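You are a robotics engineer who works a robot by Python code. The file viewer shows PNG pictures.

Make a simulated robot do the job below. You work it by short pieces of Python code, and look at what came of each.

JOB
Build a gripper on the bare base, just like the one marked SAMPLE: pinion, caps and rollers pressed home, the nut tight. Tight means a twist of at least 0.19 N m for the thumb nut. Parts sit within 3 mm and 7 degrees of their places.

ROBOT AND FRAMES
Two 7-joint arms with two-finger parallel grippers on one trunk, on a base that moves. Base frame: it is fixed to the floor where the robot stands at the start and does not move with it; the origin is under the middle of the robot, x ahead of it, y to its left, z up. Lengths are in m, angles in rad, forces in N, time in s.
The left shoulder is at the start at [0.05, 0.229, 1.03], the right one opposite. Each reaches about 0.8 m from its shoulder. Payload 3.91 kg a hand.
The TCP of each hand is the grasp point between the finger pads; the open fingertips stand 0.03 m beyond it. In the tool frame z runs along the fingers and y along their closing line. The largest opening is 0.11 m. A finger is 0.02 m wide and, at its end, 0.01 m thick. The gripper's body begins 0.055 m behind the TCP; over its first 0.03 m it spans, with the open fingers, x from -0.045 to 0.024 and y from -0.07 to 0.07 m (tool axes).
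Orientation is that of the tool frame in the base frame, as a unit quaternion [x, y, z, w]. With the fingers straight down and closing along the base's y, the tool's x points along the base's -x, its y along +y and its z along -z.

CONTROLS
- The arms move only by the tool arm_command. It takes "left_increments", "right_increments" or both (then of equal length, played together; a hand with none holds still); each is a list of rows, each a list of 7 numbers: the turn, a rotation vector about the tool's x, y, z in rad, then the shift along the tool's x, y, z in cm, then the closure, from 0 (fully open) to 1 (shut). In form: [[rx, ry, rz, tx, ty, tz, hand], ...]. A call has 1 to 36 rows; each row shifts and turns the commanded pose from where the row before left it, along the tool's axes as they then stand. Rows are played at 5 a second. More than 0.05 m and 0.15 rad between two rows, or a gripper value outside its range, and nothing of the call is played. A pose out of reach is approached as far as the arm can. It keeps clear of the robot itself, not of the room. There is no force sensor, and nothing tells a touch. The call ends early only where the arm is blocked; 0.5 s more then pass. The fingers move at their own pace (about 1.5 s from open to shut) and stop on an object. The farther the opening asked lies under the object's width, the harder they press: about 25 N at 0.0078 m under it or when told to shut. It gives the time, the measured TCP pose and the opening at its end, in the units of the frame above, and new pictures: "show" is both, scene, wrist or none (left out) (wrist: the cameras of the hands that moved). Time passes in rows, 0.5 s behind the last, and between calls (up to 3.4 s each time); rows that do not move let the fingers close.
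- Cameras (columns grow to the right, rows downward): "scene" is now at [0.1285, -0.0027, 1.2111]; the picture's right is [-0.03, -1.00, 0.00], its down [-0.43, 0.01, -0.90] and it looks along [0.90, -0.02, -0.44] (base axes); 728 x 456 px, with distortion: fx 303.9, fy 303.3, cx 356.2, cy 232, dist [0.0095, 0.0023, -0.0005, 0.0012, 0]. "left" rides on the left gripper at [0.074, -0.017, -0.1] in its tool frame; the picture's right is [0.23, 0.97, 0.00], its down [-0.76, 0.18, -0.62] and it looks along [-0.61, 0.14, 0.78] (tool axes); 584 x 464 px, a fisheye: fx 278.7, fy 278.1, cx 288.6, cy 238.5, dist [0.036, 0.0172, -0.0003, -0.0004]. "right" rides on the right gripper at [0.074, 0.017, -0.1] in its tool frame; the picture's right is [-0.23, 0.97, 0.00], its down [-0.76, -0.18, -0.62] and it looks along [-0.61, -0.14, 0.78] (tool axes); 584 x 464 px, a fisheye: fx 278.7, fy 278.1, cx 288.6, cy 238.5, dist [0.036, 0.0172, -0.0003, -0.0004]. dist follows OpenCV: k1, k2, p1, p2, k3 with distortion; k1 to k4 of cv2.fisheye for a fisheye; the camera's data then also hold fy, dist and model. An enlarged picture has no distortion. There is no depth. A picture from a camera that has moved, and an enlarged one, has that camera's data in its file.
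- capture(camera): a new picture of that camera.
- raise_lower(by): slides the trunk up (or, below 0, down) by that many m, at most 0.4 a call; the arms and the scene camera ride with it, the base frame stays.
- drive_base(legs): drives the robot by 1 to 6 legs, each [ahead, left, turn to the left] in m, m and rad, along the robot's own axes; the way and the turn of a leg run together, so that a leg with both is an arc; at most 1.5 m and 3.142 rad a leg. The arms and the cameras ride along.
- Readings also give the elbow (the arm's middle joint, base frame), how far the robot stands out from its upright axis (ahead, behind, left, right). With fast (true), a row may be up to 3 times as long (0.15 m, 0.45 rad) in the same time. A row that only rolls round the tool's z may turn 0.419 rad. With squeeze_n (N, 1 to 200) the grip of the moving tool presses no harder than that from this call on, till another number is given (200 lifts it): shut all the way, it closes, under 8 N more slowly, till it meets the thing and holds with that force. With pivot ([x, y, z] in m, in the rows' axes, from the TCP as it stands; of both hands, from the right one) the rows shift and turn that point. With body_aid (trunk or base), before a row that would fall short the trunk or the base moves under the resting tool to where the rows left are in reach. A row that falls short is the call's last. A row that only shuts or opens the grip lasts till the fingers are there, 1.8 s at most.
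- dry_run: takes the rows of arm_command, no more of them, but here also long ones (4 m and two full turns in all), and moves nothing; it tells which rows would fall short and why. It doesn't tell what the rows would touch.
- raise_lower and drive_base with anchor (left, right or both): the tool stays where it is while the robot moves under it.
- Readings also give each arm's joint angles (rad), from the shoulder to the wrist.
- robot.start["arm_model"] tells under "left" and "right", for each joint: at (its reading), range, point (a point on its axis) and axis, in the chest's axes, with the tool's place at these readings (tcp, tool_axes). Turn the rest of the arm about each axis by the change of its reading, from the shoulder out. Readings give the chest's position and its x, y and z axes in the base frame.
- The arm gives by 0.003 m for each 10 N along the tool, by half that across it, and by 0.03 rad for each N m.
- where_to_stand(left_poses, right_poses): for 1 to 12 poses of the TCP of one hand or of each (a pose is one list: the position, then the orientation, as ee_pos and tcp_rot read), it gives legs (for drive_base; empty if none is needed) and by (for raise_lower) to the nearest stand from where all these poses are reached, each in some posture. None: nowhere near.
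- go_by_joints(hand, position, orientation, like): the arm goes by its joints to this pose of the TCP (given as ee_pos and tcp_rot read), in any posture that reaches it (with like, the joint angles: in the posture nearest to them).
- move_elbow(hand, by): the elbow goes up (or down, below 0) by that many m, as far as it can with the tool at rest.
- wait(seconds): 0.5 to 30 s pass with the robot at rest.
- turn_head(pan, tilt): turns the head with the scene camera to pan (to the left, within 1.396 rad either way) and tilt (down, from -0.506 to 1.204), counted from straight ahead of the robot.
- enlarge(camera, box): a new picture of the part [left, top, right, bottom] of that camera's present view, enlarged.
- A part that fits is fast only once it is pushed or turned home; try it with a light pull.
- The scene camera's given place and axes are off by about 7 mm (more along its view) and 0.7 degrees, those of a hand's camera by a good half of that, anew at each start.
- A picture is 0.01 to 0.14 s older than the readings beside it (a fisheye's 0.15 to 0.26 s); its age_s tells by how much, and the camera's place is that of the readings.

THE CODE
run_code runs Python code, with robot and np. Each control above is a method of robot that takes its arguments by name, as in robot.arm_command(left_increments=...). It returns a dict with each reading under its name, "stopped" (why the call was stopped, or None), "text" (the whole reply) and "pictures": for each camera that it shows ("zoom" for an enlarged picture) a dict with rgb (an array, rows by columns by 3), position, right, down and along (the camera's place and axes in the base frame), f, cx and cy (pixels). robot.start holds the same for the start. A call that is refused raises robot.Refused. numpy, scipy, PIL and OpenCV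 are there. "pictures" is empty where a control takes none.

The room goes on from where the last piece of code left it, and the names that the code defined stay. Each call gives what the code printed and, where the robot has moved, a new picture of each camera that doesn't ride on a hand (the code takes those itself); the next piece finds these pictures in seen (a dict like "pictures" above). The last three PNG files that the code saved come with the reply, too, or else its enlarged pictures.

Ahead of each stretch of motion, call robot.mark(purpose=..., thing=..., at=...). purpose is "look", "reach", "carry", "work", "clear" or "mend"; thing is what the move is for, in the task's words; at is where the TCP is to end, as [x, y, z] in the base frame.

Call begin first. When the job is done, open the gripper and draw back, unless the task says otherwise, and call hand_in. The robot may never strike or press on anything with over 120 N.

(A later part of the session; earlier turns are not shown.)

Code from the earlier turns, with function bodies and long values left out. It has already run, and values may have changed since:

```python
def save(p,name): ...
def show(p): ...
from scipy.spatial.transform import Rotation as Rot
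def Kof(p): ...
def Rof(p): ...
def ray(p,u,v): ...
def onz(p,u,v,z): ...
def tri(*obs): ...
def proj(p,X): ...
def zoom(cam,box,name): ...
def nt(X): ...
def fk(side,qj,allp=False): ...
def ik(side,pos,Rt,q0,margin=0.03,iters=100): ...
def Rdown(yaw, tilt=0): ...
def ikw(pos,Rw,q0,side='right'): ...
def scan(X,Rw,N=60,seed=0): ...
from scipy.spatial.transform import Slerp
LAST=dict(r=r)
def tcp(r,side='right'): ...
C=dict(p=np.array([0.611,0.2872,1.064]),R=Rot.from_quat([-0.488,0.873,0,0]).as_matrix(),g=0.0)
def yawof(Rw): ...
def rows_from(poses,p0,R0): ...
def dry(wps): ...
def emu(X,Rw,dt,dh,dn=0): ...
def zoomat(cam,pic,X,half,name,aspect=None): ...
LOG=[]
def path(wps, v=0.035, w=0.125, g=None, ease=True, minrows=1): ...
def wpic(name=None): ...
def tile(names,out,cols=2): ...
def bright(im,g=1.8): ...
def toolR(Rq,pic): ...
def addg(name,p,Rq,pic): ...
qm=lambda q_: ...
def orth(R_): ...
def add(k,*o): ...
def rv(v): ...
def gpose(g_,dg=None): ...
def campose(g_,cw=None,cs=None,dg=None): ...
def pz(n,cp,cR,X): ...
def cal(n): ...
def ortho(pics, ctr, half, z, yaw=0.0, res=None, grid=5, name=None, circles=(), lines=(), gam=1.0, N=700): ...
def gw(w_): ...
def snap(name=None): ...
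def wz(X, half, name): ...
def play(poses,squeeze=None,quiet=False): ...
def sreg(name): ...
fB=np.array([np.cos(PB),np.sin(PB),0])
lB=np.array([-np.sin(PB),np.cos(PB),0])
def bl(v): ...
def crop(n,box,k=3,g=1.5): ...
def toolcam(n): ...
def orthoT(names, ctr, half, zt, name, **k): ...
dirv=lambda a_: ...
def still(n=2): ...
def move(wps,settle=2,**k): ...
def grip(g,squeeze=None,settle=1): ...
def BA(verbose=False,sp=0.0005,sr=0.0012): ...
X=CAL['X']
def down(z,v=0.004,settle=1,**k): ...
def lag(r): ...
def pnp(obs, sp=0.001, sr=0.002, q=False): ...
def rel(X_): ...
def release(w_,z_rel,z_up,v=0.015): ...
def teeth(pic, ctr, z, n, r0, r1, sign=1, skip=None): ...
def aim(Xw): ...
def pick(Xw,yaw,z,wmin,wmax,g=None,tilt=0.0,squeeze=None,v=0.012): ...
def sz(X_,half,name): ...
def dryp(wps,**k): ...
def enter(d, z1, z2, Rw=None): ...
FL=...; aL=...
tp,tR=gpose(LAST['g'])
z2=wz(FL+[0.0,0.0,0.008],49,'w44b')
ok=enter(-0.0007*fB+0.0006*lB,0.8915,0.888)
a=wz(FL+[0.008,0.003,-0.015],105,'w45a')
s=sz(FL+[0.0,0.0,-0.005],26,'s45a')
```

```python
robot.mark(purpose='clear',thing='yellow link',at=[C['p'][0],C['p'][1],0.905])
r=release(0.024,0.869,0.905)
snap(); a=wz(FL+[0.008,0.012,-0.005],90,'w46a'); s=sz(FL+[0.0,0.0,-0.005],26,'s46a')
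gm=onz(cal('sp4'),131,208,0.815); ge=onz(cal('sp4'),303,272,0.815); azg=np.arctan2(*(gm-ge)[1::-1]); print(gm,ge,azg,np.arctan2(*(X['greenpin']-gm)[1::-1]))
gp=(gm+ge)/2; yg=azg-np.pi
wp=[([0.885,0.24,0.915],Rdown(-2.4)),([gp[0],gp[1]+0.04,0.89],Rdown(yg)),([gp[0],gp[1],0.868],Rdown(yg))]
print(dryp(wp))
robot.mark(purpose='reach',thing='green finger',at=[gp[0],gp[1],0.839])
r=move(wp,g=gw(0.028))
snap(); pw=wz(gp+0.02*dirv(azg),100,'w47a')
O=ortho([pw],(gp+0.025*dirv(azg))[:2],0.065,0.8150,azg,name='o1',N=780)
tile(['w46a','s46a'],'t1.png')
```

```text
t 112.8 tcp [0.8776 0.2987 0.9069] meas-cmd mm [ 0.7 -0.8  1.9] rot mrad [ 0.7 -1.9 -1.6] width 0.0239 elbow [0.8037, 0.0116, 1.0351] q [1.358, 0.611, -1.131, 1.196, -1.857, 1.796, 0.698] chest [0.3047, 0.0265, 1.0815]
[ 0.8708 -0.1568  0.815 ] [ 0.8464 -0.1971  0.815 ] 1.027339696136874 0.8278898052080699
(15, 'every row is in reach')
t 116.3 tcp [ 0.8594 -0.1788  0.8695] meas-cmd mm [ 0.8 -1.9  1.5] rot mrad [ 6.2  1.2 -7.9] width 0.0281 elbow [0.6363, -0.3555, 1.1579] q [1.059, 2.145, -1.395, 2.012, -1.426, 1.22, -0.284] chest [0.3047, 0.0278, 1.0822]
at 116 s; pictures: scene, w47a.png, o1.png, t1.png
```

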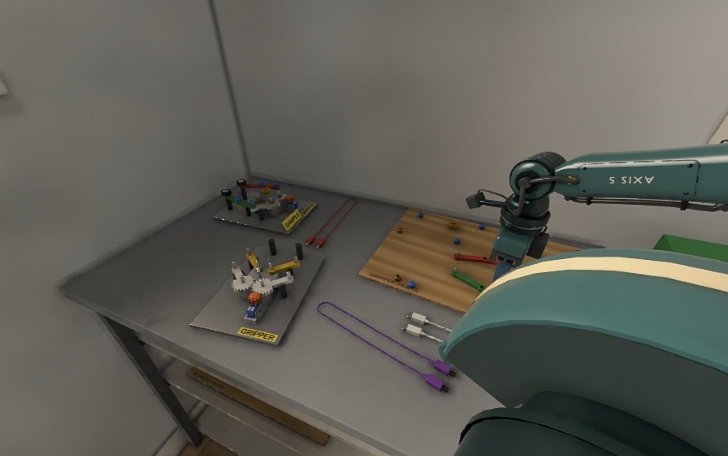

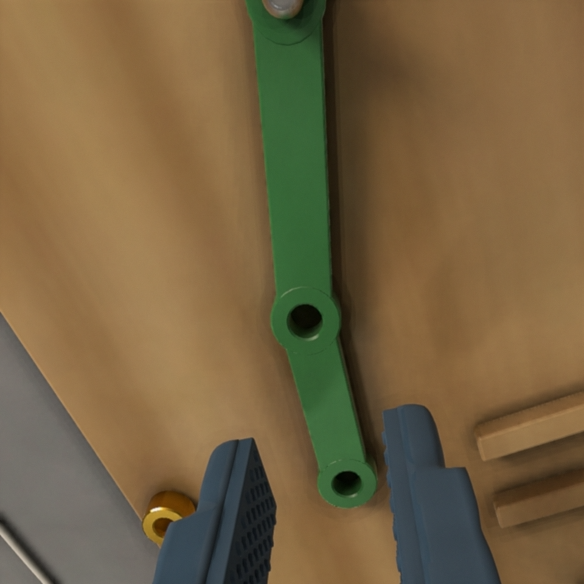

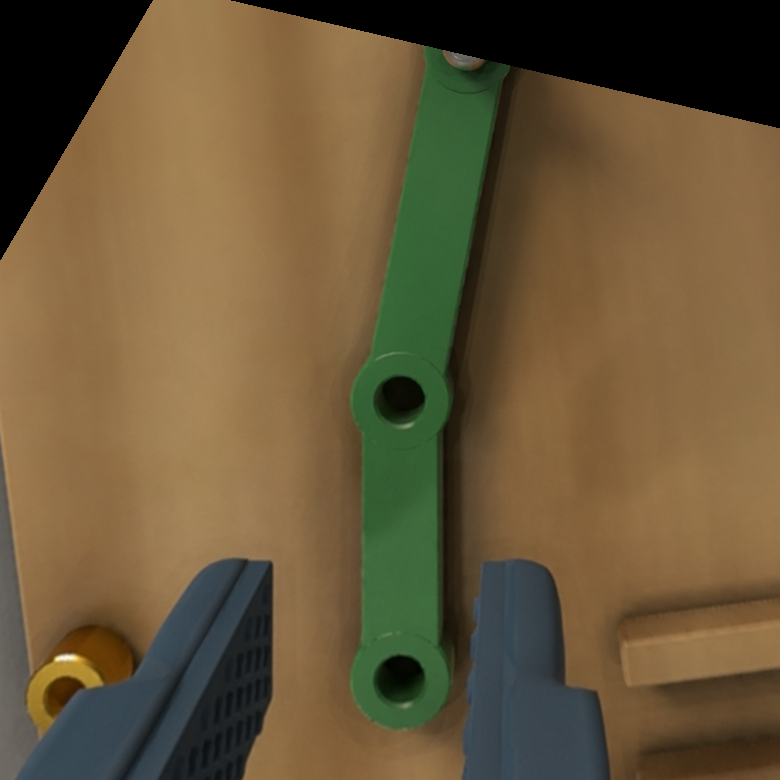

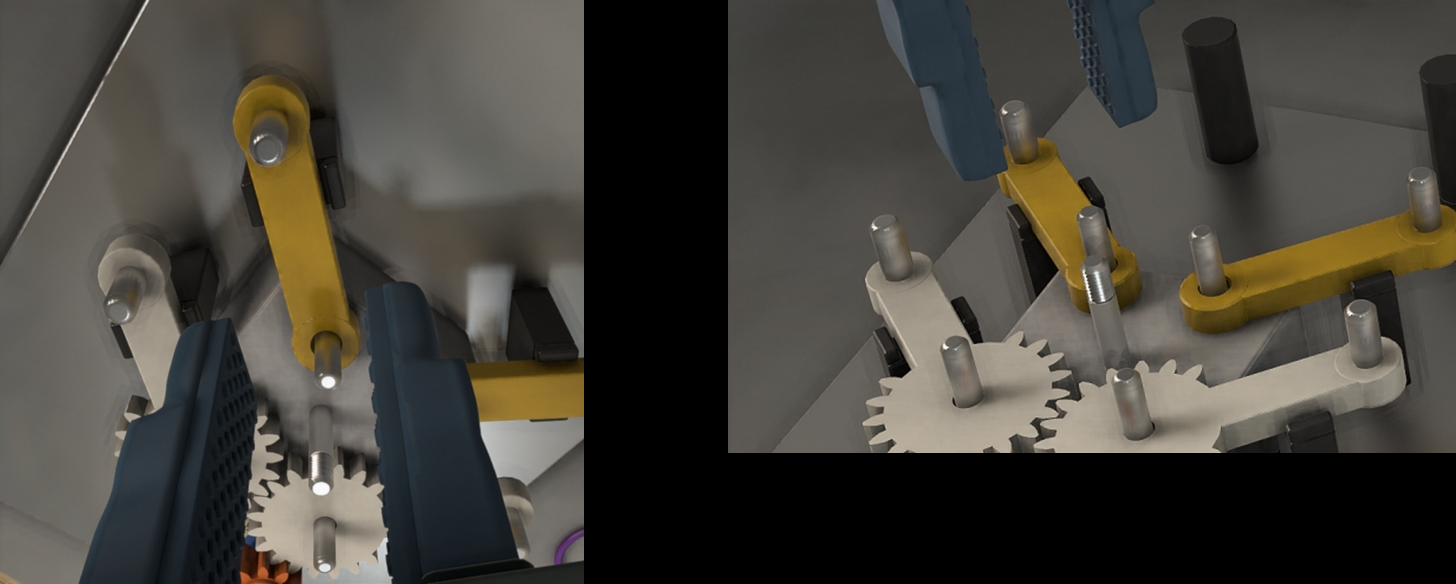

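```python
pnp([('w46a','FLt',328,381),('w46a','STt',321,488),('w46a','RRt',325,567),('w46a','pinRL',117,314)],sp=0.002)
pnp([('s46a','RRt',398,376),('s46a','STt',367,263),('s46a','FRt',474,232),('s46a','RLt',227,343),('s46a','pinRL',155,222),('s46a','FLt',362,213)])
X['pinFL'],e=tri((cal('w46a'),266,151),(cal('s46a'),285,108)); Pr,e2=tri((cal('w46a'),117,314),(cal('s46a'),155,222)); print(rel(X['pinFL']),e,rel(Pr),e2,rel(X['pinRL']),np.linalg.norm(X['pinFL']-X['pinRL']))
gm=O['tow'](400,401); ge=O['tow'](401,680); azg=np.arctan2(*(gm-ge)[1::-1]); gp=(gm+ge)/2; yg=azg-np.pi
ok=pick(gp,yg,0.8385,0.010,0.015)
snap(); pw=wz(gp+0.01*dirv(azg),90,'w48a')
if ok:
    mid=(X['pinFL']+X['pinRL'])/2; aF=np.arctan2(*(X['pinFL']-X['pinRL'])[1::-1]); yF=aF-np.pi; zc=0.8597+0.004+0.0325
    p0=C['p'].copy()
    wp=[(np.r_[p0[:2],0.875],C['R']),([p0[0],p0[1]+0.05,0.91],Rdown(yg-0.15)),([mid[0],mid[1]-0.05,0.917],Rdown(yF+0.1)),([mid[0],mid[1],0.910],Rdown(yF)),([mid[0],mid[1],zc],Rdown(yF))]
    print(dryp(wp))
    robot.mark(purpose='carry',thing='green finger',at=[mid[0],mid[1],0.877])
    r=move(wp,w=0.145)
    snap(); a=wz(mid+[0.003,-0.02,0.005],105,'w49a'); b=wz(mid+[0.005,0.0,0.01],70,'w49b'); s=sz(mid+[0.0,-0.015,0.0],28,'s49a')
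```

```text
pnp w46 [ 1.   0.3 -1.2 -0.7  0.2 -1.5] res [-0.5  1.5  0.3 -1.  -1.   1.2  1.1 -1.6]
pnp S_w46 [ 0.1 -0.   0.1 -0.4  0.3  0.4] res [-0.2 -0.7  0.4  0.3  0.8  0.1 -1.4  0.   0.2  0.5  0.2 -0.3]
[ 78.5  52.8 859.2] [0.02, 0.02] [ 32.9  58.7 859.9] [0.09, 0.09] [ 33.1  58.8 859.6] 0.045777581351160924
t 117.5 tcp [ 0.8594 -0.1782  0.8393] meas-cmd mm [ 0.1 -2.1  0.8] rot mrad [ 2.7 -0.8  0.2] width 0.0281 elbow [0.6476, -0.3505, 1.1511] q [1.052, 2.105, -1.471, 1.997, -1.47, 1.143, -0.274] chest [0.3044, 0.0274, 1.0786]
t 118.5 tcp [ 0.8593 -0.1782  0.8393] meas-cmd mm [-0.  -2.1  0.8] rot mrad [ 2.7 -0.8  0.2] width 0.0122 elbow [0.6484, -0.3527, 1.1499] q [1.052, 2.105, -1.47, 1.997, -1.47, 1.143, -0.274] chest [0.3044, 0.0274, 1.0786]
(18, 'every row is in reach')
t 122.6 tcp [0.8815 0.3268 0.8956] meas-cmd mm [-0.2 -0.3 -0.6] rot mrad [0.6 4.  0.1] width 0.0121 elbow [0.7905, 0.0446, 1.0343] q [1.377, 0.504, -1.14, 1.028, -1.892, 1.765, 1.637] chest [0.3045, 0.0273, 1.0803]
at 123 s; pictures: scene, w49a.png, w49b.png, s49a.png
```

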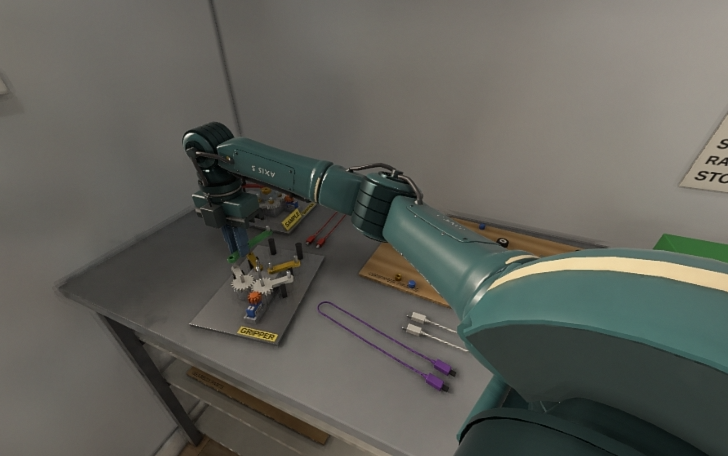

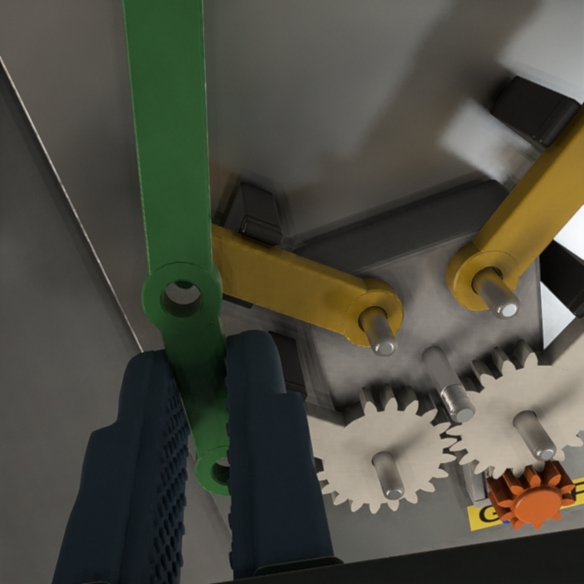

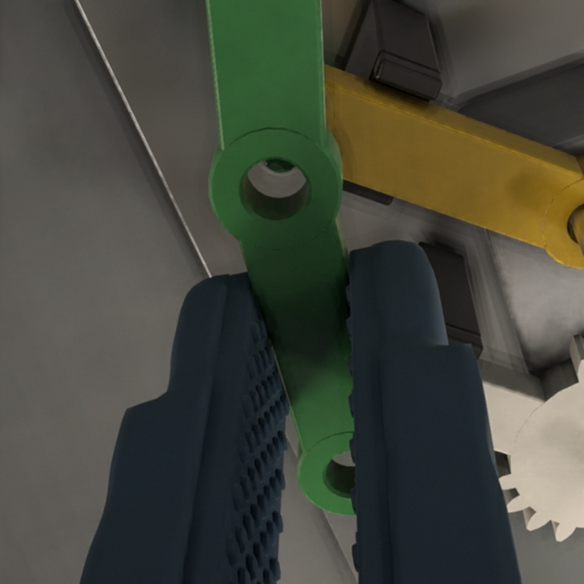

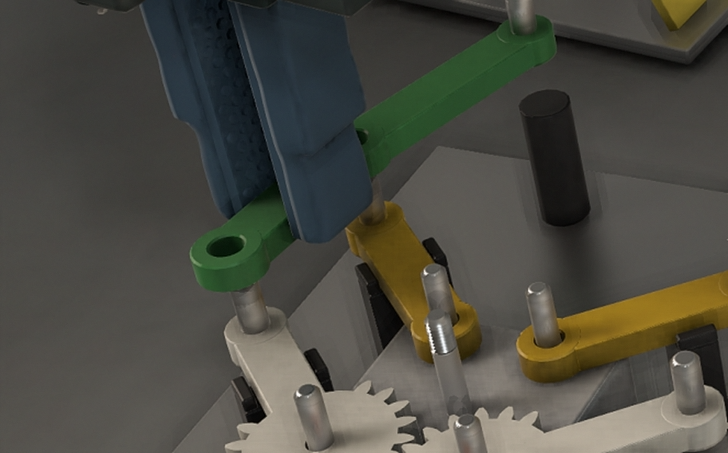

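```python
pnp([('w49a','FLt',385,349),('w49a','FRt',508,310),('w49a','STt',464,416),('w49a','RLt',394,494),('w49a','RRt',546,454)],sp=0.002)
pnp([('s49a','RRt',467,421),('s49a','STt',437,316),('s49a','FRt',538,288),('s49a','RLt',307,391),('s49a','FLt',433,271),('s49a','pinRR',685,358)])
a=cal('w49b'); s=cal('s49a'); tp,tR=gpose(LAST['g'])
He,e=tri((a,346,474),(s,226,247)); print('end hole',bl(He-X['pinRL']),e,tR.T@(He-tp))
zh=He[2]
print('mid',bl(onz(a,275,189,zh)-X['pinFL']),np.linalg.norm(onz(a,275,189,zh)-He))
O=ortho([a],mid[:2],0.036,zh,aF,name='o1',circles=[(X['pinFL'],0.0042,'red'),(X['pinRL'],0.0042,'red'),(X['pinFL'],0.008,'red'),(X['pinRL'],0.008,'red')],gam=1.7,N=720)
```

```text
pnp w49 [ 0.6 -0.1  0.7 -0.2  0.6 -0.4] res [-0.  -0.8  0.1  1.  -0.6 -2.3  0.3  0.6  0.2  1.7]
pnp S_w49 [ 0.   0.  -0.2 -0.3  0.4  0.2] res [-0.6 -0.1  1.2  1.   0.2  0.1 -0.8  0.   0.4 -0.8 -0.4 -0.2]
end hole [-1.3006  0.6686 11.1823] [0.36, 0.36] [-0.0246 -0.0008  0.0257]
mid [-0.0944 -0.1033 11.5241] 0.047076581067950804
at 123 s; pictures: o1.png
```

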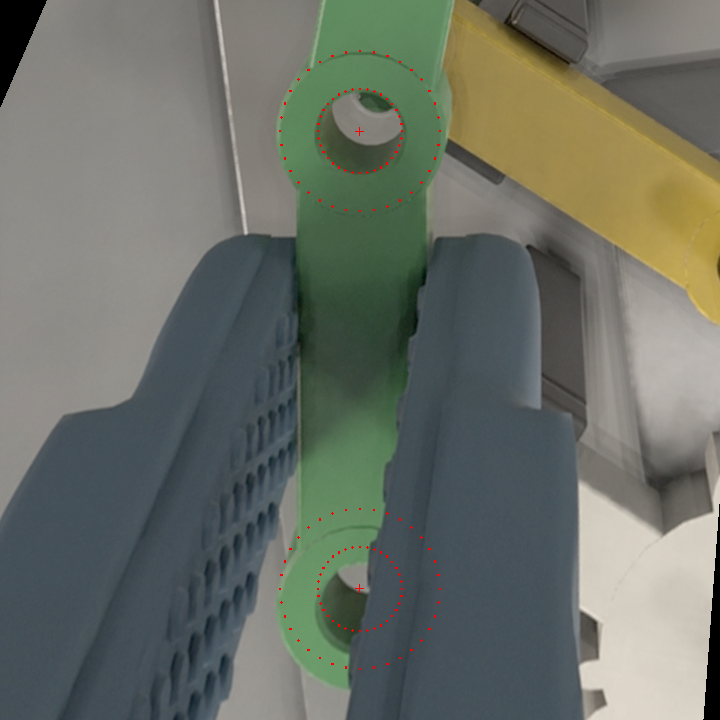

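```python
def tri_o(O_,pic,u,v,*others):
    uv=proj(pic,O_['tow'](u,v))[0]; return tri((pic,*uv),*others)
He,e=tri_o(O,a,361,607,(s,226,247)); print('end hole',bl(He-X['pinRL']),e,tR.T@(He-tp))
tipw=mid+0.0825*dirv(aF-0.15)+[0,0,0.012]
c=wz(tipw,60,'w49c'); s2=sz(tipw-[0.01,0,0],22,'s49b'); s3=sz(X['pinRL']+[0.01,0,0.008],22,'s49c')
```

```text
end hole [-1.598   0.0393 11.4252] [0.04, 0.04] [-0.0248 -0.0001  0.0254]
at 123 s; pictures: w49c.png, s49b.png, s49c.png
```

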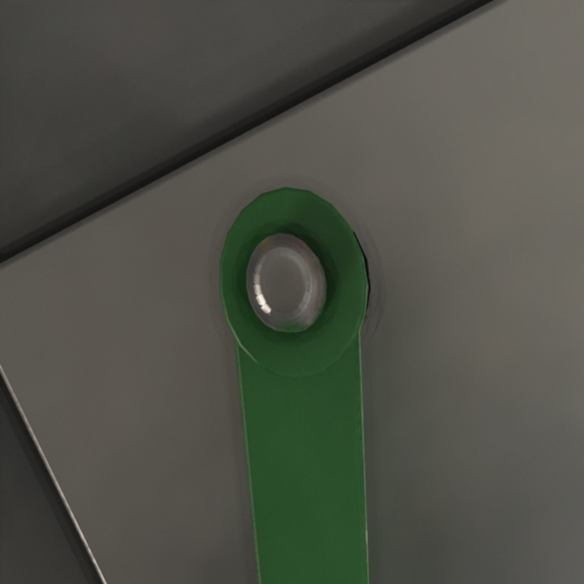

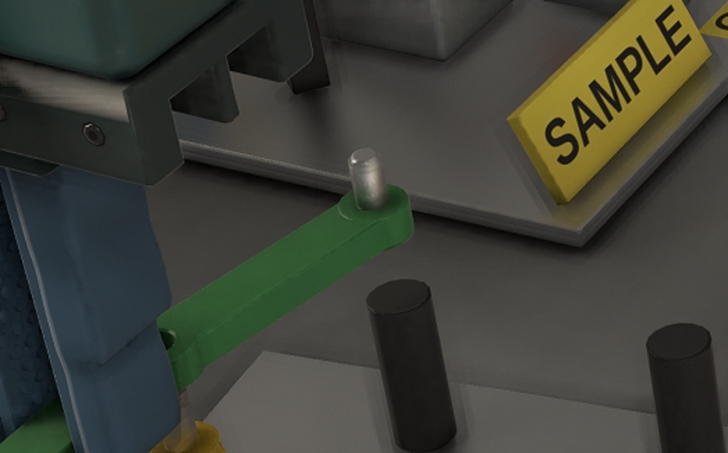

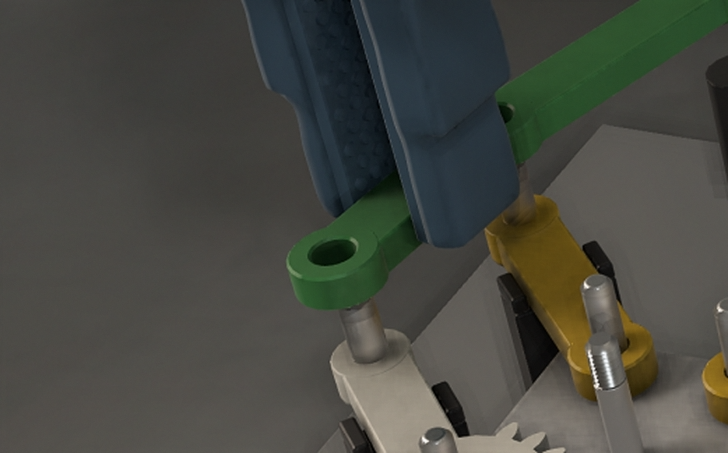

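```python
Tp,e=tri((c,294,282),(s2,374,202)); print(rel(Tp),e,rel(He)); Tq,e=tri((c,281,283),(s2,362,156)); print(rel(Tq),e)
zm=He[2]+(Tp[2]-He[2])*46.5/105; Hm=onz(a,*proj(a,O['tow'](361,133))[0],zm); print(bl(Hm-X['pinFL']),np.linalg.norm(Hm-He), proj(s3,Hm))
```

```text
[135.5  34.  869.6] [0.4, 0.4] [ 31.6  58.8 871. ]
[135.4  34.6 881.5] [0.45, 0.45]
[-0.3452 -0.001  11.164 ] 0.047027740476814864 [[492.5251 115.9614]]
at 123 s; pictures: none, as the robot has not moved
```

```python
ok=enter(-0.0010*fB,0.894,0.8885)
if ok:
    r=down(0.8765,v=0.004,settle=2)
snap(); a=wz(mid+[0.003,-0.02,-0.005],105,'w50a'); s=sz(mid+[0.01,-0.015,-0.005],30,'s50a')
```

```text
t 123.5 tcp [0.8834 0.3261 0.8899] meas-cmd mm [ 0.7 -0.8  1.4] rot mrad [0.6 4.  0.1] width 0.0121 elbow [0.7951, 0.0433, 1.0298] q [1.367, 0.508, -1.141, 1.026, -1.894, 1.754, 1.632] chest [0.3047, 0.0273, 1.0802]
t 124.8 tcp [0.8836 0.3247 0.8784] meas-cmd mm [ 0.9 -2.2  1.9] rot mrad [-2.   0.3  0.1] width 0.0121 elbow [0.7907, 0.0421, 1.0252] q [1.349, 0.508, -1.148, 1.025, -1.902, 1.733, 1.63] chest [0.3045, 0.0272, 1.0803]
at 125 s; pictures: scene, w50a.png, s50a.png
```

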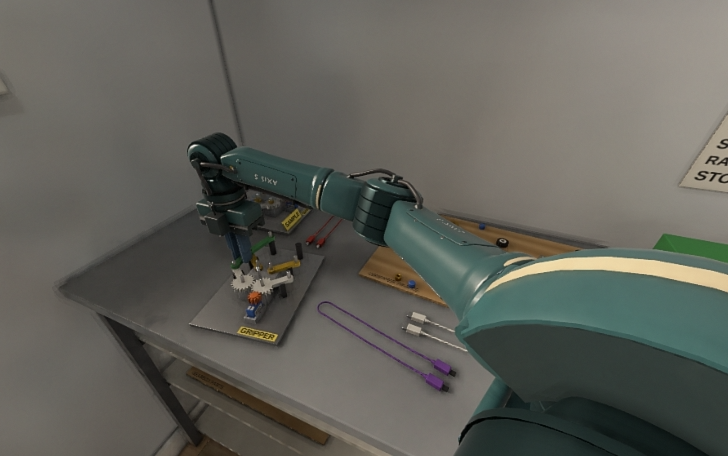

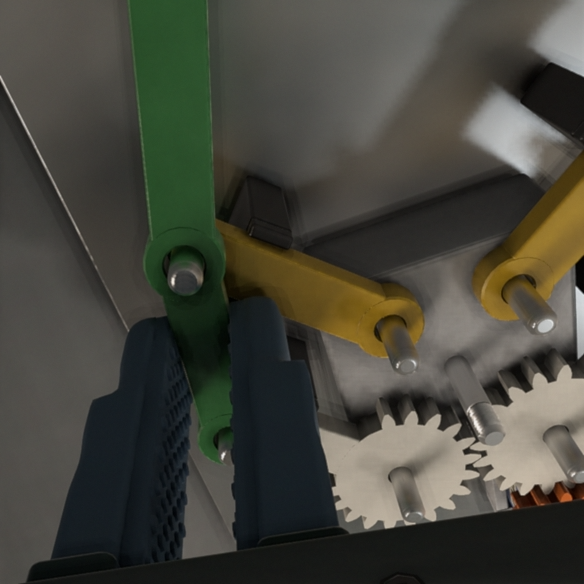

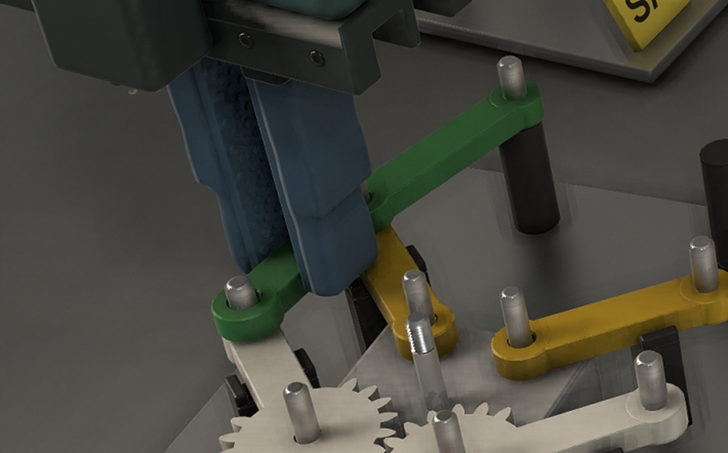

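```python
robot.mark(purpose='clear',thing='green finger',at=[C['p'][0],C['p'][1],0.908])
r=release(0.024,0.878,0.908)
snap(); a=wz(mid+[0.003,-0.02,-0.005],100,'w51a'); s=sz(mid+[0.01,-0.035,-0.005],36,'s51a')
gm=X['redmid']; ge=X['redend']; azg=np.arctan2(*(gm-ge)[1::-1]); gp=(gm+ge)/2; yg=azg-np.pi
wp=[([0.895,0.25,0.918],Rdown(-3.2)),([gp[0],gp[1]+0.04,0.89],Rdown(yg)),([gp[0],gp[1],0.868],Rdown(yg))]
print(dryp(wp))
robot.mark(purpose='reach',thing='red finger',at=[gp[0],gp[1],0.839])
r=move(wp,g=gw(0.028),w=0.145)
snap(); pw=wz(gp+0.0*dirv(azg),90,'w52a')
O=ortho([pw],(gp)[:2],0.05,0.8150,azg,name='o1',N=600)
tile(['w51a','s51a'],'t1.png')
```

```text
t 127.0 tcp [0.8852 0.3268 0.9089] meas-cmd mm [ 2.5 -0.1  0.9] rot mrad [-1.7  2.3  0.1] width 0.0239 elbow [0.7926, 0.0484, 1.0422] q [1.403, 0.501, -1.138, 1.016, -1.885, 1.787, 1.63] chest [0.3046, 0.0273, 1.0802]
(17, 'every row is in reach')
t 130.9 tcp [ 0.9553 -0.2119  0.8698] meas-cmd mm [-0.1 -1.9  1.8] rot mrad [-5.2  3.6 -0.7] width 0.0268 elbow [0.6884, -0.3295, 1.1325] q [1.038, 1.936, -1.323, 1.555, -1.381, 1.328, -0.796] chest [0.3045, 0.0269, 1.0797]
at 131 s; pictures: scene, w52a.png, o1.png, t1.png
```

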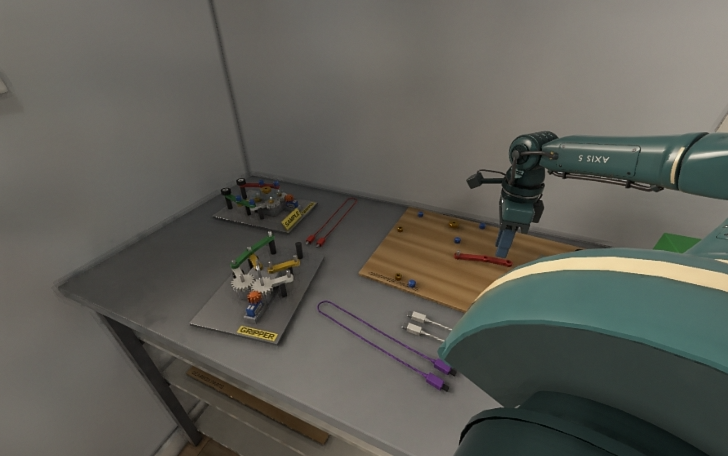

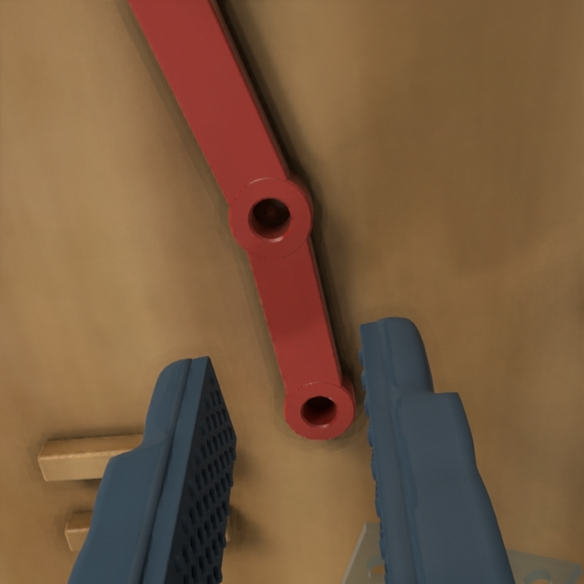

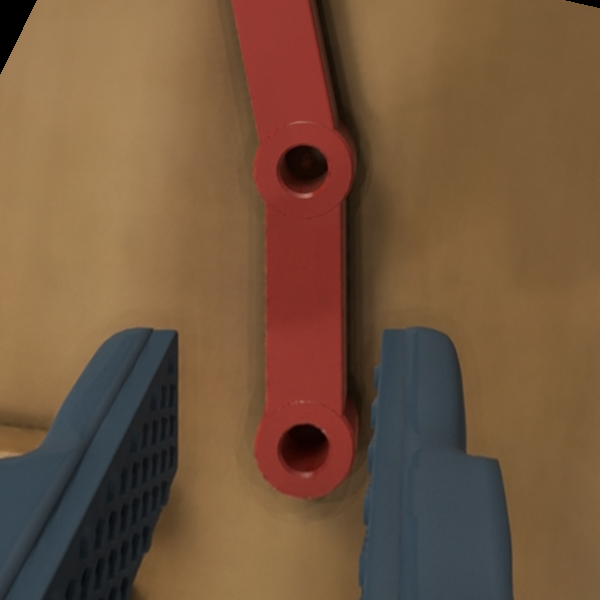

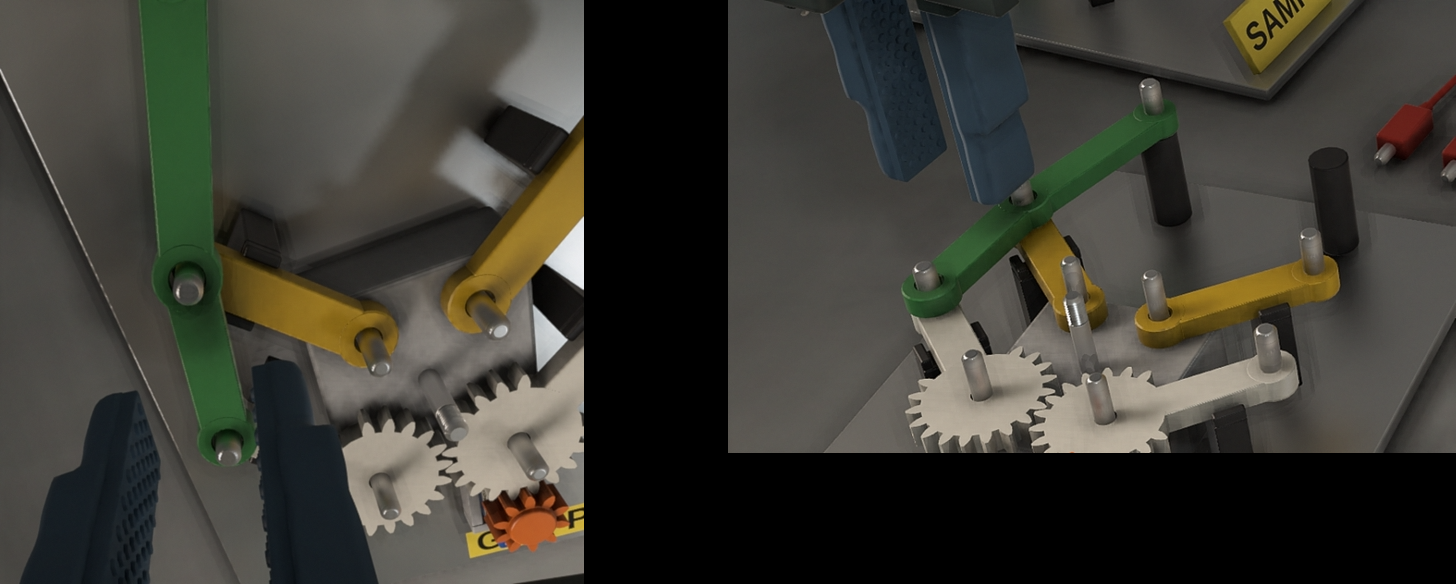

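```python
gm=O['tow'](302,170); ge=O['tow'](304,450); azg=np.arctan2(*(gm-ge)[1::-1]); gp=(gm+ge)/2; yg=azg-np.pi
ok=pick(gp,yg,0.8380,0.010,0.015)
snap(); pw=wz(gp+0.01*dirv(azg),90,'w53a')
if ok:
    mid=(X['pinFR']+X['pinRR'])/2; aF=np.arctan2(*(X['pinFR']-X['pinRR'])[1::-1]); yF=aF-np.pi; zc=0.8597+0.0035+0.0325
    p0=C['p'].copy()
    wp=[(np.r_[p0[:2],0.875],C['R']),([p0[0]-0.01,p0[1]+0.05,0.905],Rdown(yg-0.15)),([mid[0],mid[1]-0.05,0.912],Rdown(yF+0.1)),([mid[0],mid[1],0.908],Rdown(yF)),([mid[0],mid[1],zc],Rdown(yF))]
    print(dryp(wp))
    robot.mark(purpose='carry',thing='red finger',at=[mid[0],mid[1],0.877])
    r=move(wp,w=0.145)
    snap(); a=wz(mid+[0.008,0.03,0.005],110,'w54a'); b=wz(mid+[0.005,0.0,0.01],70,'w54b'); s=sz(mid+[-0.005,0.022,0.0],30,'s54a')
```

```text
t 132.1 tcp [ 0.9543 -0.21    0.8394] meas-cmd mm [-1.3 -0.2  1.4] rot mrad [-3.6  4.8  0.6] width 0.0268 elbow [0.6963, -0.3281, 1.1252] q [1.016, 1.908, -1.393, 1.546, -1.379, 1.236, -0.801] chest [0.3044, 0.0268, 1.0797]
t 133.0 tcp [ 0.9543 -0.21    0.8394] meas-cmd mm [-1.3 -0.2  1.4] rot mrad [-3.6  4.8  2.2] width 0.0118 elbow [0.6963, -0.3281, 1.1252] q [1.016, 1.908, -1.393, 1.546, -1.379, 1.236, -0.801] chest [0.3044, 0.0269, 1.0797]
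(16, 'every row is in reach')
t 136.7 tcp [0.8633 0.2163 0.8952] meas-cmd mm [ 1.2 -1.6 -0.5] rot mrad [ 2.  -0.1  6.1] width 0.0118 elbow [0.8155, -0.0723, 1.0185] q [1.208, 0.874, -1.03, 1.569, -1.806, 1.819, 1.524] chest [0.3042, 0.0278, 1.0833]
at 137 s; pictures: scene, w54a.png, w54b.png, s54a.png
```

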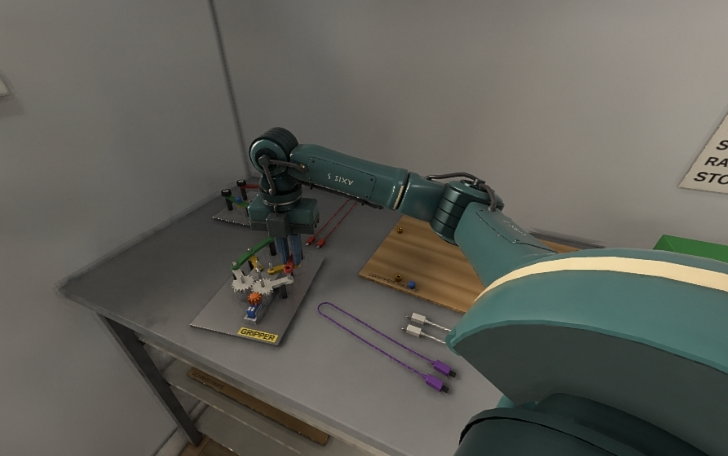

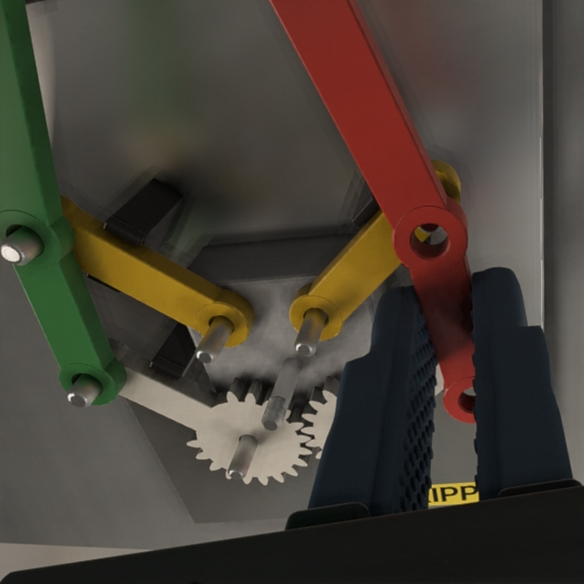

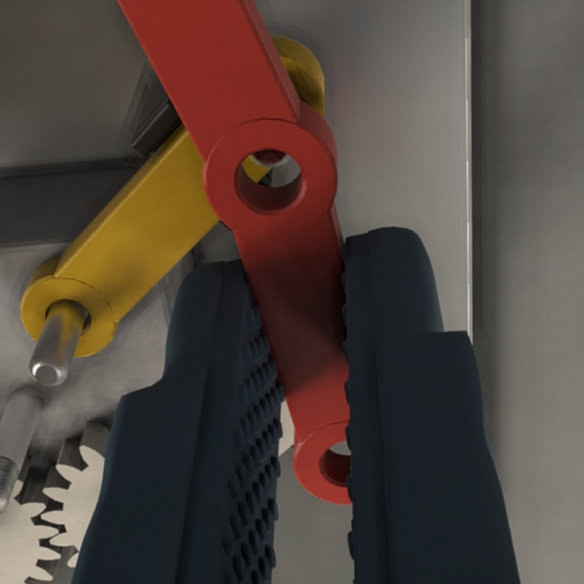

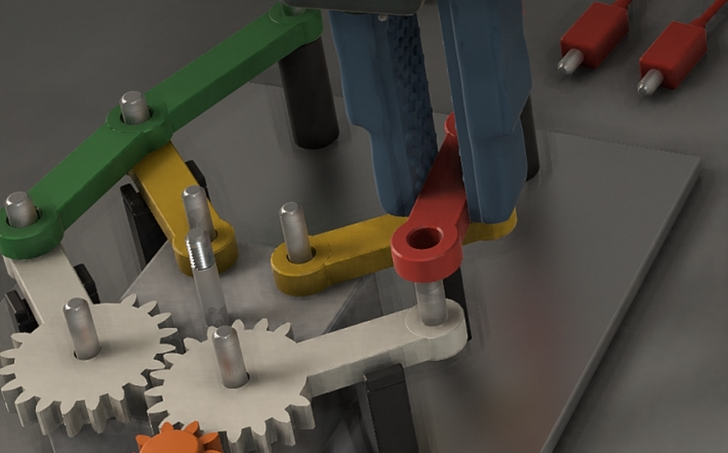

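```python
pnp([('w54a','FLt',204,357),('w54a','FRt',303,351),('w54a','STt',270,424),('w54a','RLt',236,477),('w54b','FRt',46,374)],sp=0.002)
pnp([('s54a','RRt',224,333),('s54a','STt',195,235),('s54a','FRt',291,207),('s54a','RLt',76,305),('s54a','FLt',192,191)])
a=cal('w54b'); s=cal('s54a'); tp,tR=gpose(LAST['g']); zh=tp[2]-0.0248
print(zh,bl(onz(s,424,239,zh)-X['pinRR']),bl(onz(a,270,182,zh)-X['pinFR']))
O=ortho([a],mid[:2],0.036,zh,aF,name='o1',circles=[(X['pinFR'],0.0042,'cyan'),(X['pinRR'],0.0042,'cyan'),(X['pinFR'],0.008,'cyan'),(X['pinRR'],0.008,'cyan')],gam=1.5,N=720)
```

```text
pnp w54 [-0.5  0.2  0.  -0.1 -0.1 -0.4] res [-0.  -0.2  0.6 -0.7  0.5  0.2 -0.9 -0.6 -0.1  0.7]
pnp S_w54 [ 0.2 -0.  -0.1  0.   0.6 -0.1] res [-0.4 -0.7  2.2  0.2 -0.6  1.  -1.8 -0.6  0.7  0.2]
0.8704344989520683 [ 0.8144 -0.3539 10.7024] [-0.1509 -0.848  10.8686]
at 137 s; pictures: o1.png
```

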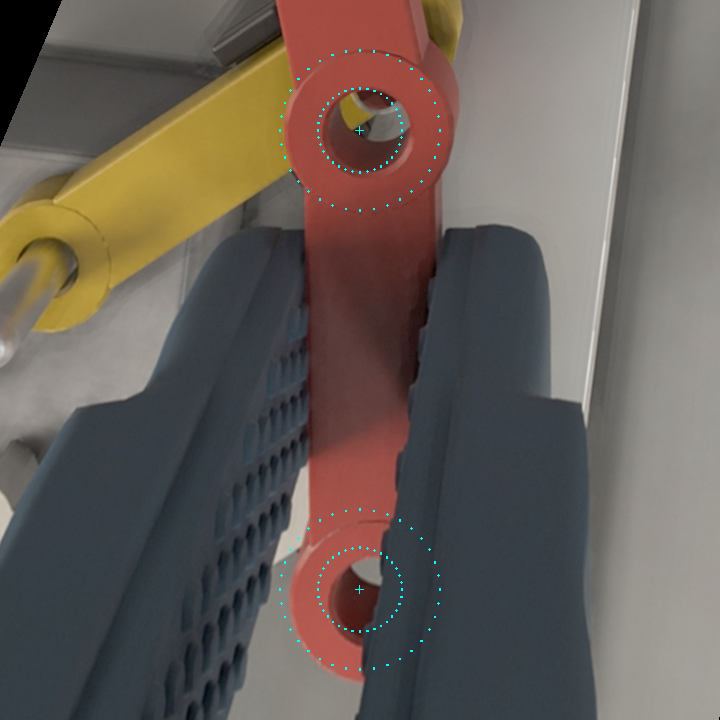

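```python
ok=enter(-0.0010*lB-0.0001*fB,0.8935,0.888,Rw=Rdown(yF-0.004))
if ok:
    r=down(0.876,v=0.004,settle=2)
snap(); a=wz(mid+[0.008,0.03,-0.005],110,'w55a'); s=sz(mid+[-0.005,0.022,0.0],30,'s55a')
```

```text
t 137.7 tcp [0.8638 0.2179 0.8886] meas-cmd mm [ 1.4 -1.   0.6] rot mrad [2.1 1.9 2.1] width 0.0118 elbow [0.8155, -0.0723, 1.0185] q [1.222, 0.88, -1.068, 1.564, -1.794, 1.791, 1.534] chest [0.3041, 0.0286, 1.0788]
t 139.0 tcp [0.8625 0.2162 0.8773] meas-cmd mm [ 0.1 -2.7  1.3] rot mrad [2.1 1.9 2.1] width 0.0118 elbow [0.817, -0.0738, 1.0129] q [1.203, 0.881, -1.075, 1.564, -1.805, 1.768, 1.532] chest [0.304, 0.0286, 1.0788]
at 139 s; pictures: scene, w55a.png, s55a.png
```

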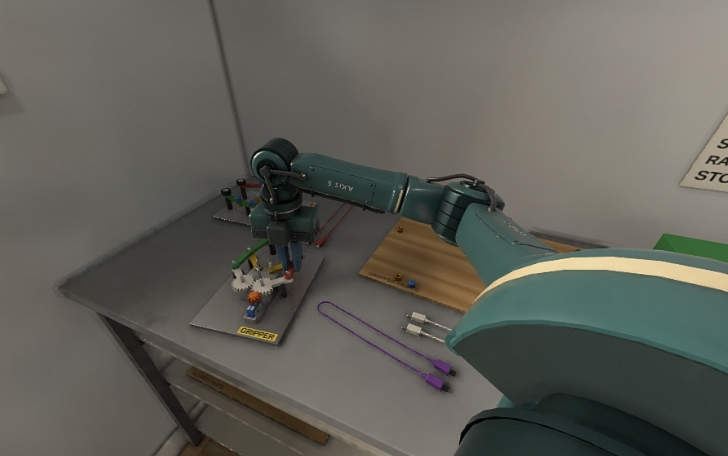

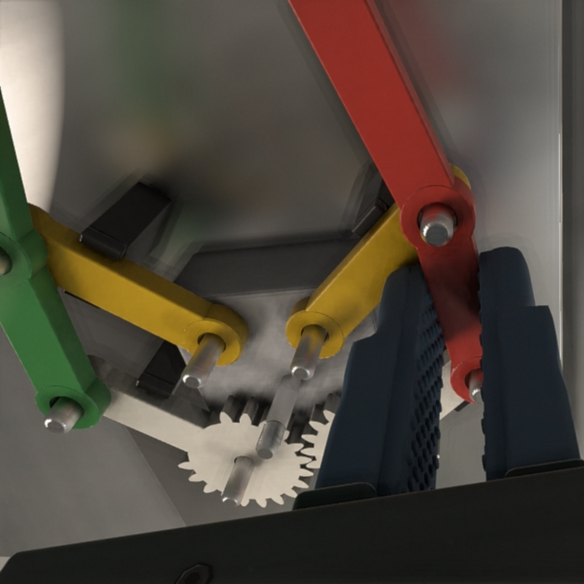

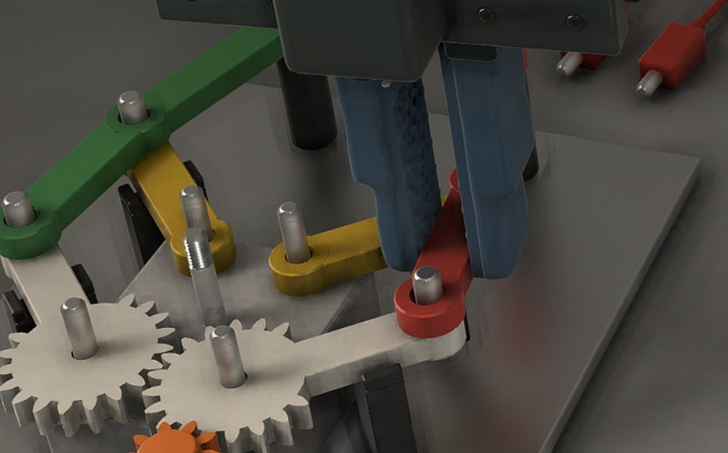

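```python
robot.mark(purpose='clear',thing='red finger',at=[C['p'][0],C['p'][1],0.912])
r=release(0.026,0.8775,0.912)
snap(); a=wz(mid+[0.012,0.035,-0.005],110,'w56a'); b=wz([0.95,0.258,0.86],80,'w56b'); s=sz(mid+[0.012,0.04,0.0],38,'s56a')
X['cap4']=onz(cal('w2cap2'),262,414,0.8186); X['sp2']=onz(cal('w2cap2'),275,252,0.817); print(X['cap4'],X['sp2'])
```

```text
t 141.2 tcp [0.8626 0.2183 0.9132] meas-cmd mm [ 0.2 -0.6  1.2] rot mrad [2.1 1.9 2.1] width 0.0262 elbow [0.82, -0.0711, 1.0316] q [1.279, 0.881, -1.082, 1.562, -1.761, 1.824, 1.543] chest [0.3054, 0.0277, 1.0825]
[ 0.8716 -0.0183  0.8186] [0.8894 0.0077 0.817 ]
at 141 s; pictures: scene, w56a.png, w56b.png, s56a.png
```

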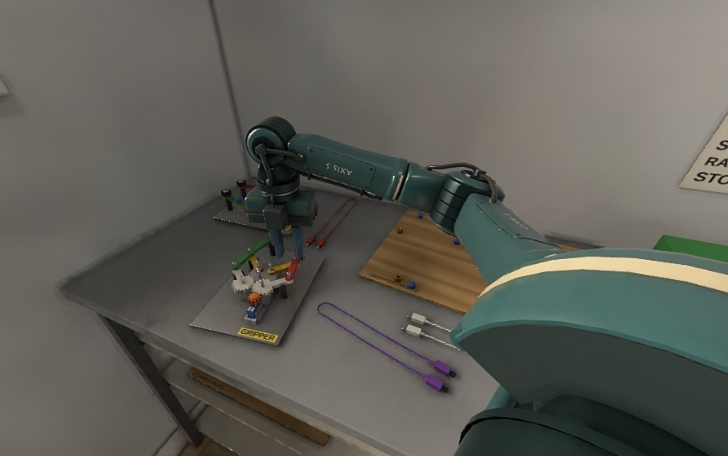

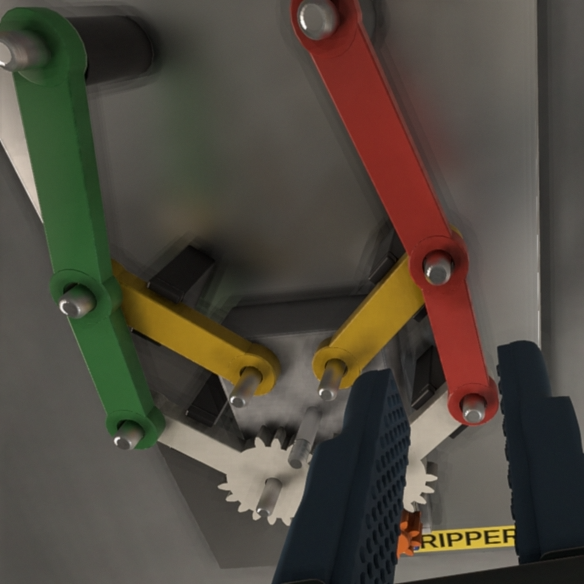

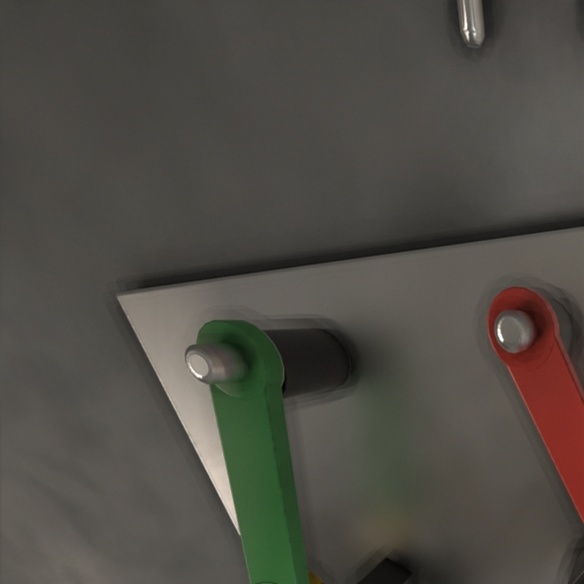

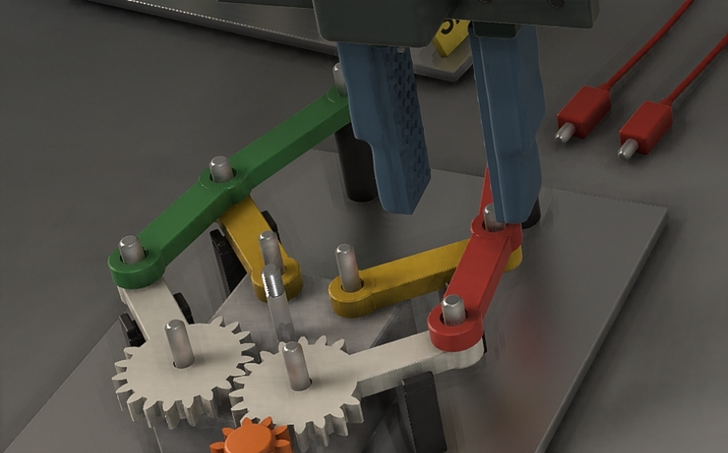

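```python
pnp([('w56a','FLt',236,402),('w56a','FRt',325,395),('w56a','STt',295,463),('w56a','RLt',261,516)],sp=0.0015)
pnp([('s56a','RRt',292,347),('s56a','STt',270,269),('s56a','FRt',345,249),('s56a','RLt',175,325),('s56a','FLt',267,237)])
a=cal('w56a'); b=cal('w56b'); s=cal('s56a')
for k,w_,s_ in [('pinRL',(121,444),(128,242)),('pinFL',(69,309),(218,162)),('pinRR',(473,415),(452,302))]:
    Pn,e=tri((a,*w_),(s,*s_)); print(k,rel(Pn),e,rel(X[k])); X[k]=(Pn+X[k])/2
Pn=onz(a,437,273,0.8597); print('pinFR',rel(Pn),rel(X['pinFR'])); X['pinFR']=(Pn+X['pinFR'])/2
X['tipL']=onz(b,197,365,0.865); X['tipR']=onz(b,510,329,0.865); print(rel(X['tipL']),rel(X['tipR']))
pc=X['cap4']; yc=-2.5
robot.mark(purpose='reach',thing='blue cap',at=[pc[0],pc[1],0.839])
wp=[([0.865,0.15,0.912],Rdown(-3.0)),([pc[0],pc[1]+0.025,0.885],Rdown(yc)),([pc[0],pc[1],0.862],Rdown(yc))]
r=move(wp,g=gw(0.03),w=0.145)
snap(); pw=wz(pc,55,'w57a')
O=ortho([pw],pc[:2],0.02,0.8186,yc,name='o1',N=500,circles=[(pc,0.005,'white')],gam=1.3)
```

```text
pnp w56 [ 0.4  0.2 -1.4 -0.4 -0.4 -0. ] res [-0.2  0.2 -0.1  0.4 -0.2  0.5  0.6 -1.6]
pnp S_w56 [ 0.1 -0.  -0.  -0.2  0.   0.4] res [-0.2  0.   1.1  1.4 -0.4 -0.  -1.  -0.1  0.5 -1.3]
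pinRL [ 33.4  58.  859.5] [0.18, 0.18] [ 33.1  58.8 859.6]
pinFL [ 79.4  51.7 859.4] [0.4, 0.4] [ 78.5  52.8 859.2]
pinRR [ 33.3 -58.1 859. ] [0.3, 0.3] [ 33.2 -58.  859.7]
pinFR [ 79.8 -52.5 859.7] [ 78.8 -52.3 859.6]
[136.7  32.6 865. ] [136.  -34.2 865. ]
t 143.5 tcp [ 0.8723 -0.0205  0.8616] meas-cmd mm [ 0.7 -2.2 -0.4] rot mrad [ 3.8  1.3 -2.5] width 0.03 elbow [0.7413, -0.2894, 1.0961] q [1.025, 1.688, -1.159, 1.99, -1.567, 1.424, 0.55] chest [0.3047, 0.0278, 1.0799]
at 144 s; pictures: scene, w57a.png, o1.png
```

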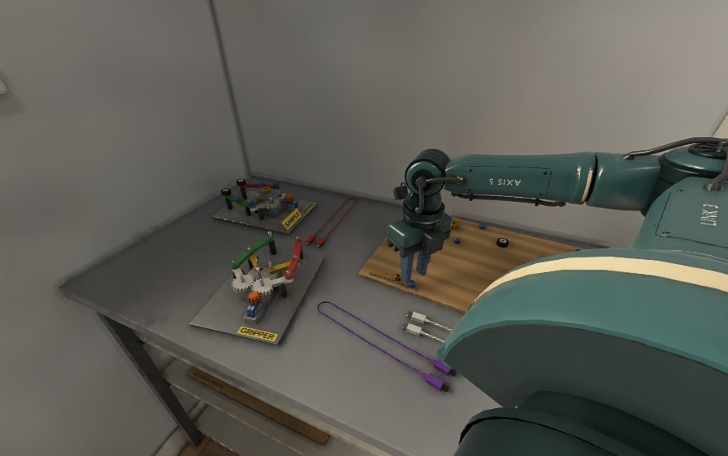

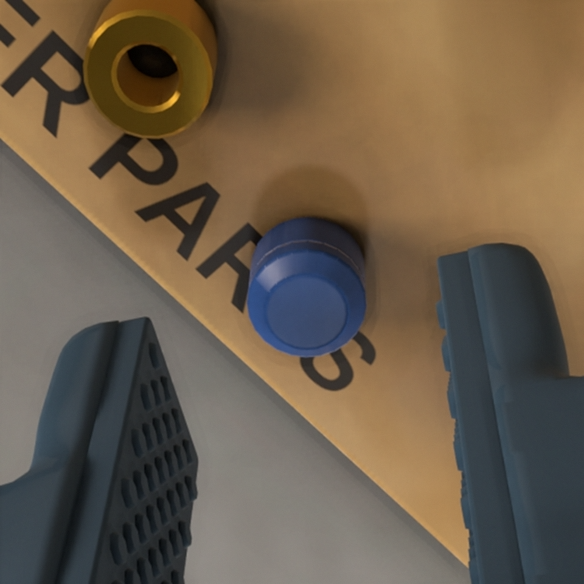

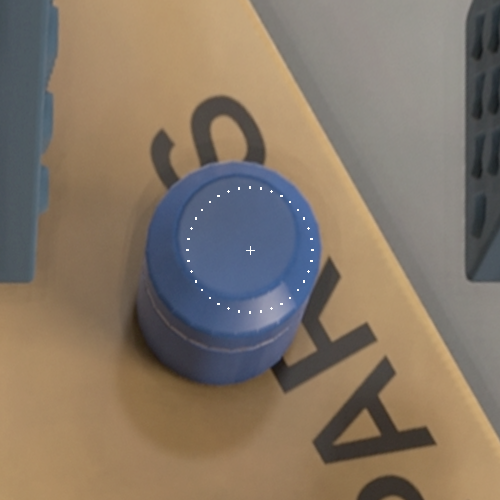

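```python
D=np.array([L['p']-L['cp'] for L in LOG[-36:]]); D=D[np.abs(D[:,2])<0.0022]; off=D.mean(0); print(len(D),off*1e3,D.std(0)*1e3)
C['p']=C['p']+np.array([off[0],off[1],0.0005])
pc=O['tow'](237,236)
ok=pick(pc,yc,0.8390,0.011,0.016)
snap(); pw=wz(pc,55,'w58a')
def carry(tgt,yaw,zc,tilt=0.0,thing='',zseat=None,zt=0.915,lift=0.875):
    p0=C['p'].copy(); y0=yawof(C['R']); y0=y0+2*np.pi*np.round((yaw-y0)/(2*np.pi)); Rw=Rdown(yaw,tilt)
    dv=np.r_[tgt[:2]-p0[:2],0]; L=np.linalg.norm(dv); dv/=L
    sl=Slerp([0,1],Rot.from_matrix([C['R'],Rw]))
    wp=[(np.r_[p0[:2],lift],C['R']),(np.r_[(p0+0.05*dv)[:2],zt-0.008],sl(0.12).as_matrix()),(np.r_[tgt[:2]-0.04*dv[:2],zt+0.003],sl(0.95).as_matrix()),(np.r_[tgt[:2],max(zc+0.01,zt-0.005)],Rw),(np.r_[tgt[:2],zc],Rw)]
    n,tx=dryp(wp,w=0.145)
    if 'every row' not in tx: print(tx); return None
    robot.mark(purpose='carry',thing=thing,at=[float(tgt[0]),float(tgt[1]),zseat or zc])
    return move(wp,w=0.145)
if ok:
    T=X['pinRR']; r=carry(T,-2.75,0.895,thing='blue cap',zseat=0.885)
    snap(); a=wz(T+[0.0,0.02,0.005],100,'w59a'); b=wz(T+[0.0,0.0,0.012],49,'w59b'); s=sz(T+[0.0,0.018,0.0],24,'s59a')
```

```text
33 [ 0.3214 -1.199   0.7424] [0.8712 0.9827 0.8272]
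t 144.3 tcp [ 0.8707 -0.0196  0.8374] meas-cmd mm [-0.3 -0.8 -1.6] rot mrad [ 3.8  1.3 -5. ] width 0.03 elbow [0.7467, -0.2888, 1.0915] q [0.984, 1.672, -1.196, 1.984, -1.602, 1.354, 0.562] chest [0.3048, 0.0278, 1.08]
t 145.3 tcp [ 0.8688 -0.0198  0.8387] meas-cmd mm [-2.2 -1.  -0.3] rot mrad [ 3.8  1.3 -5. ] width 0.0132 elbow [0.7485, -0.2869, 1.0939] q [0.984, 1.674, -1.196, 1.99, -1.602, 1.354, 0.565] chest [0.3047, 0.0278, 1.0799]
t 147.8 tcp [0.8403 0.2187 0.8937] meas-cmd mm [ 1.1 -0.4 -1.3] rot mrad [-4.3  1.2  0.8] width 0.0132 elbow [0.817, -0.0731, 1.018] q [1.243, 0.887, -1.1, 1.644, -1.763, 1.798, 1.166] chest [0.3047, 0.0278, 1.0803]
at 148 s; pictures: scene, w59a.png, w59b.png, s59a.png
```

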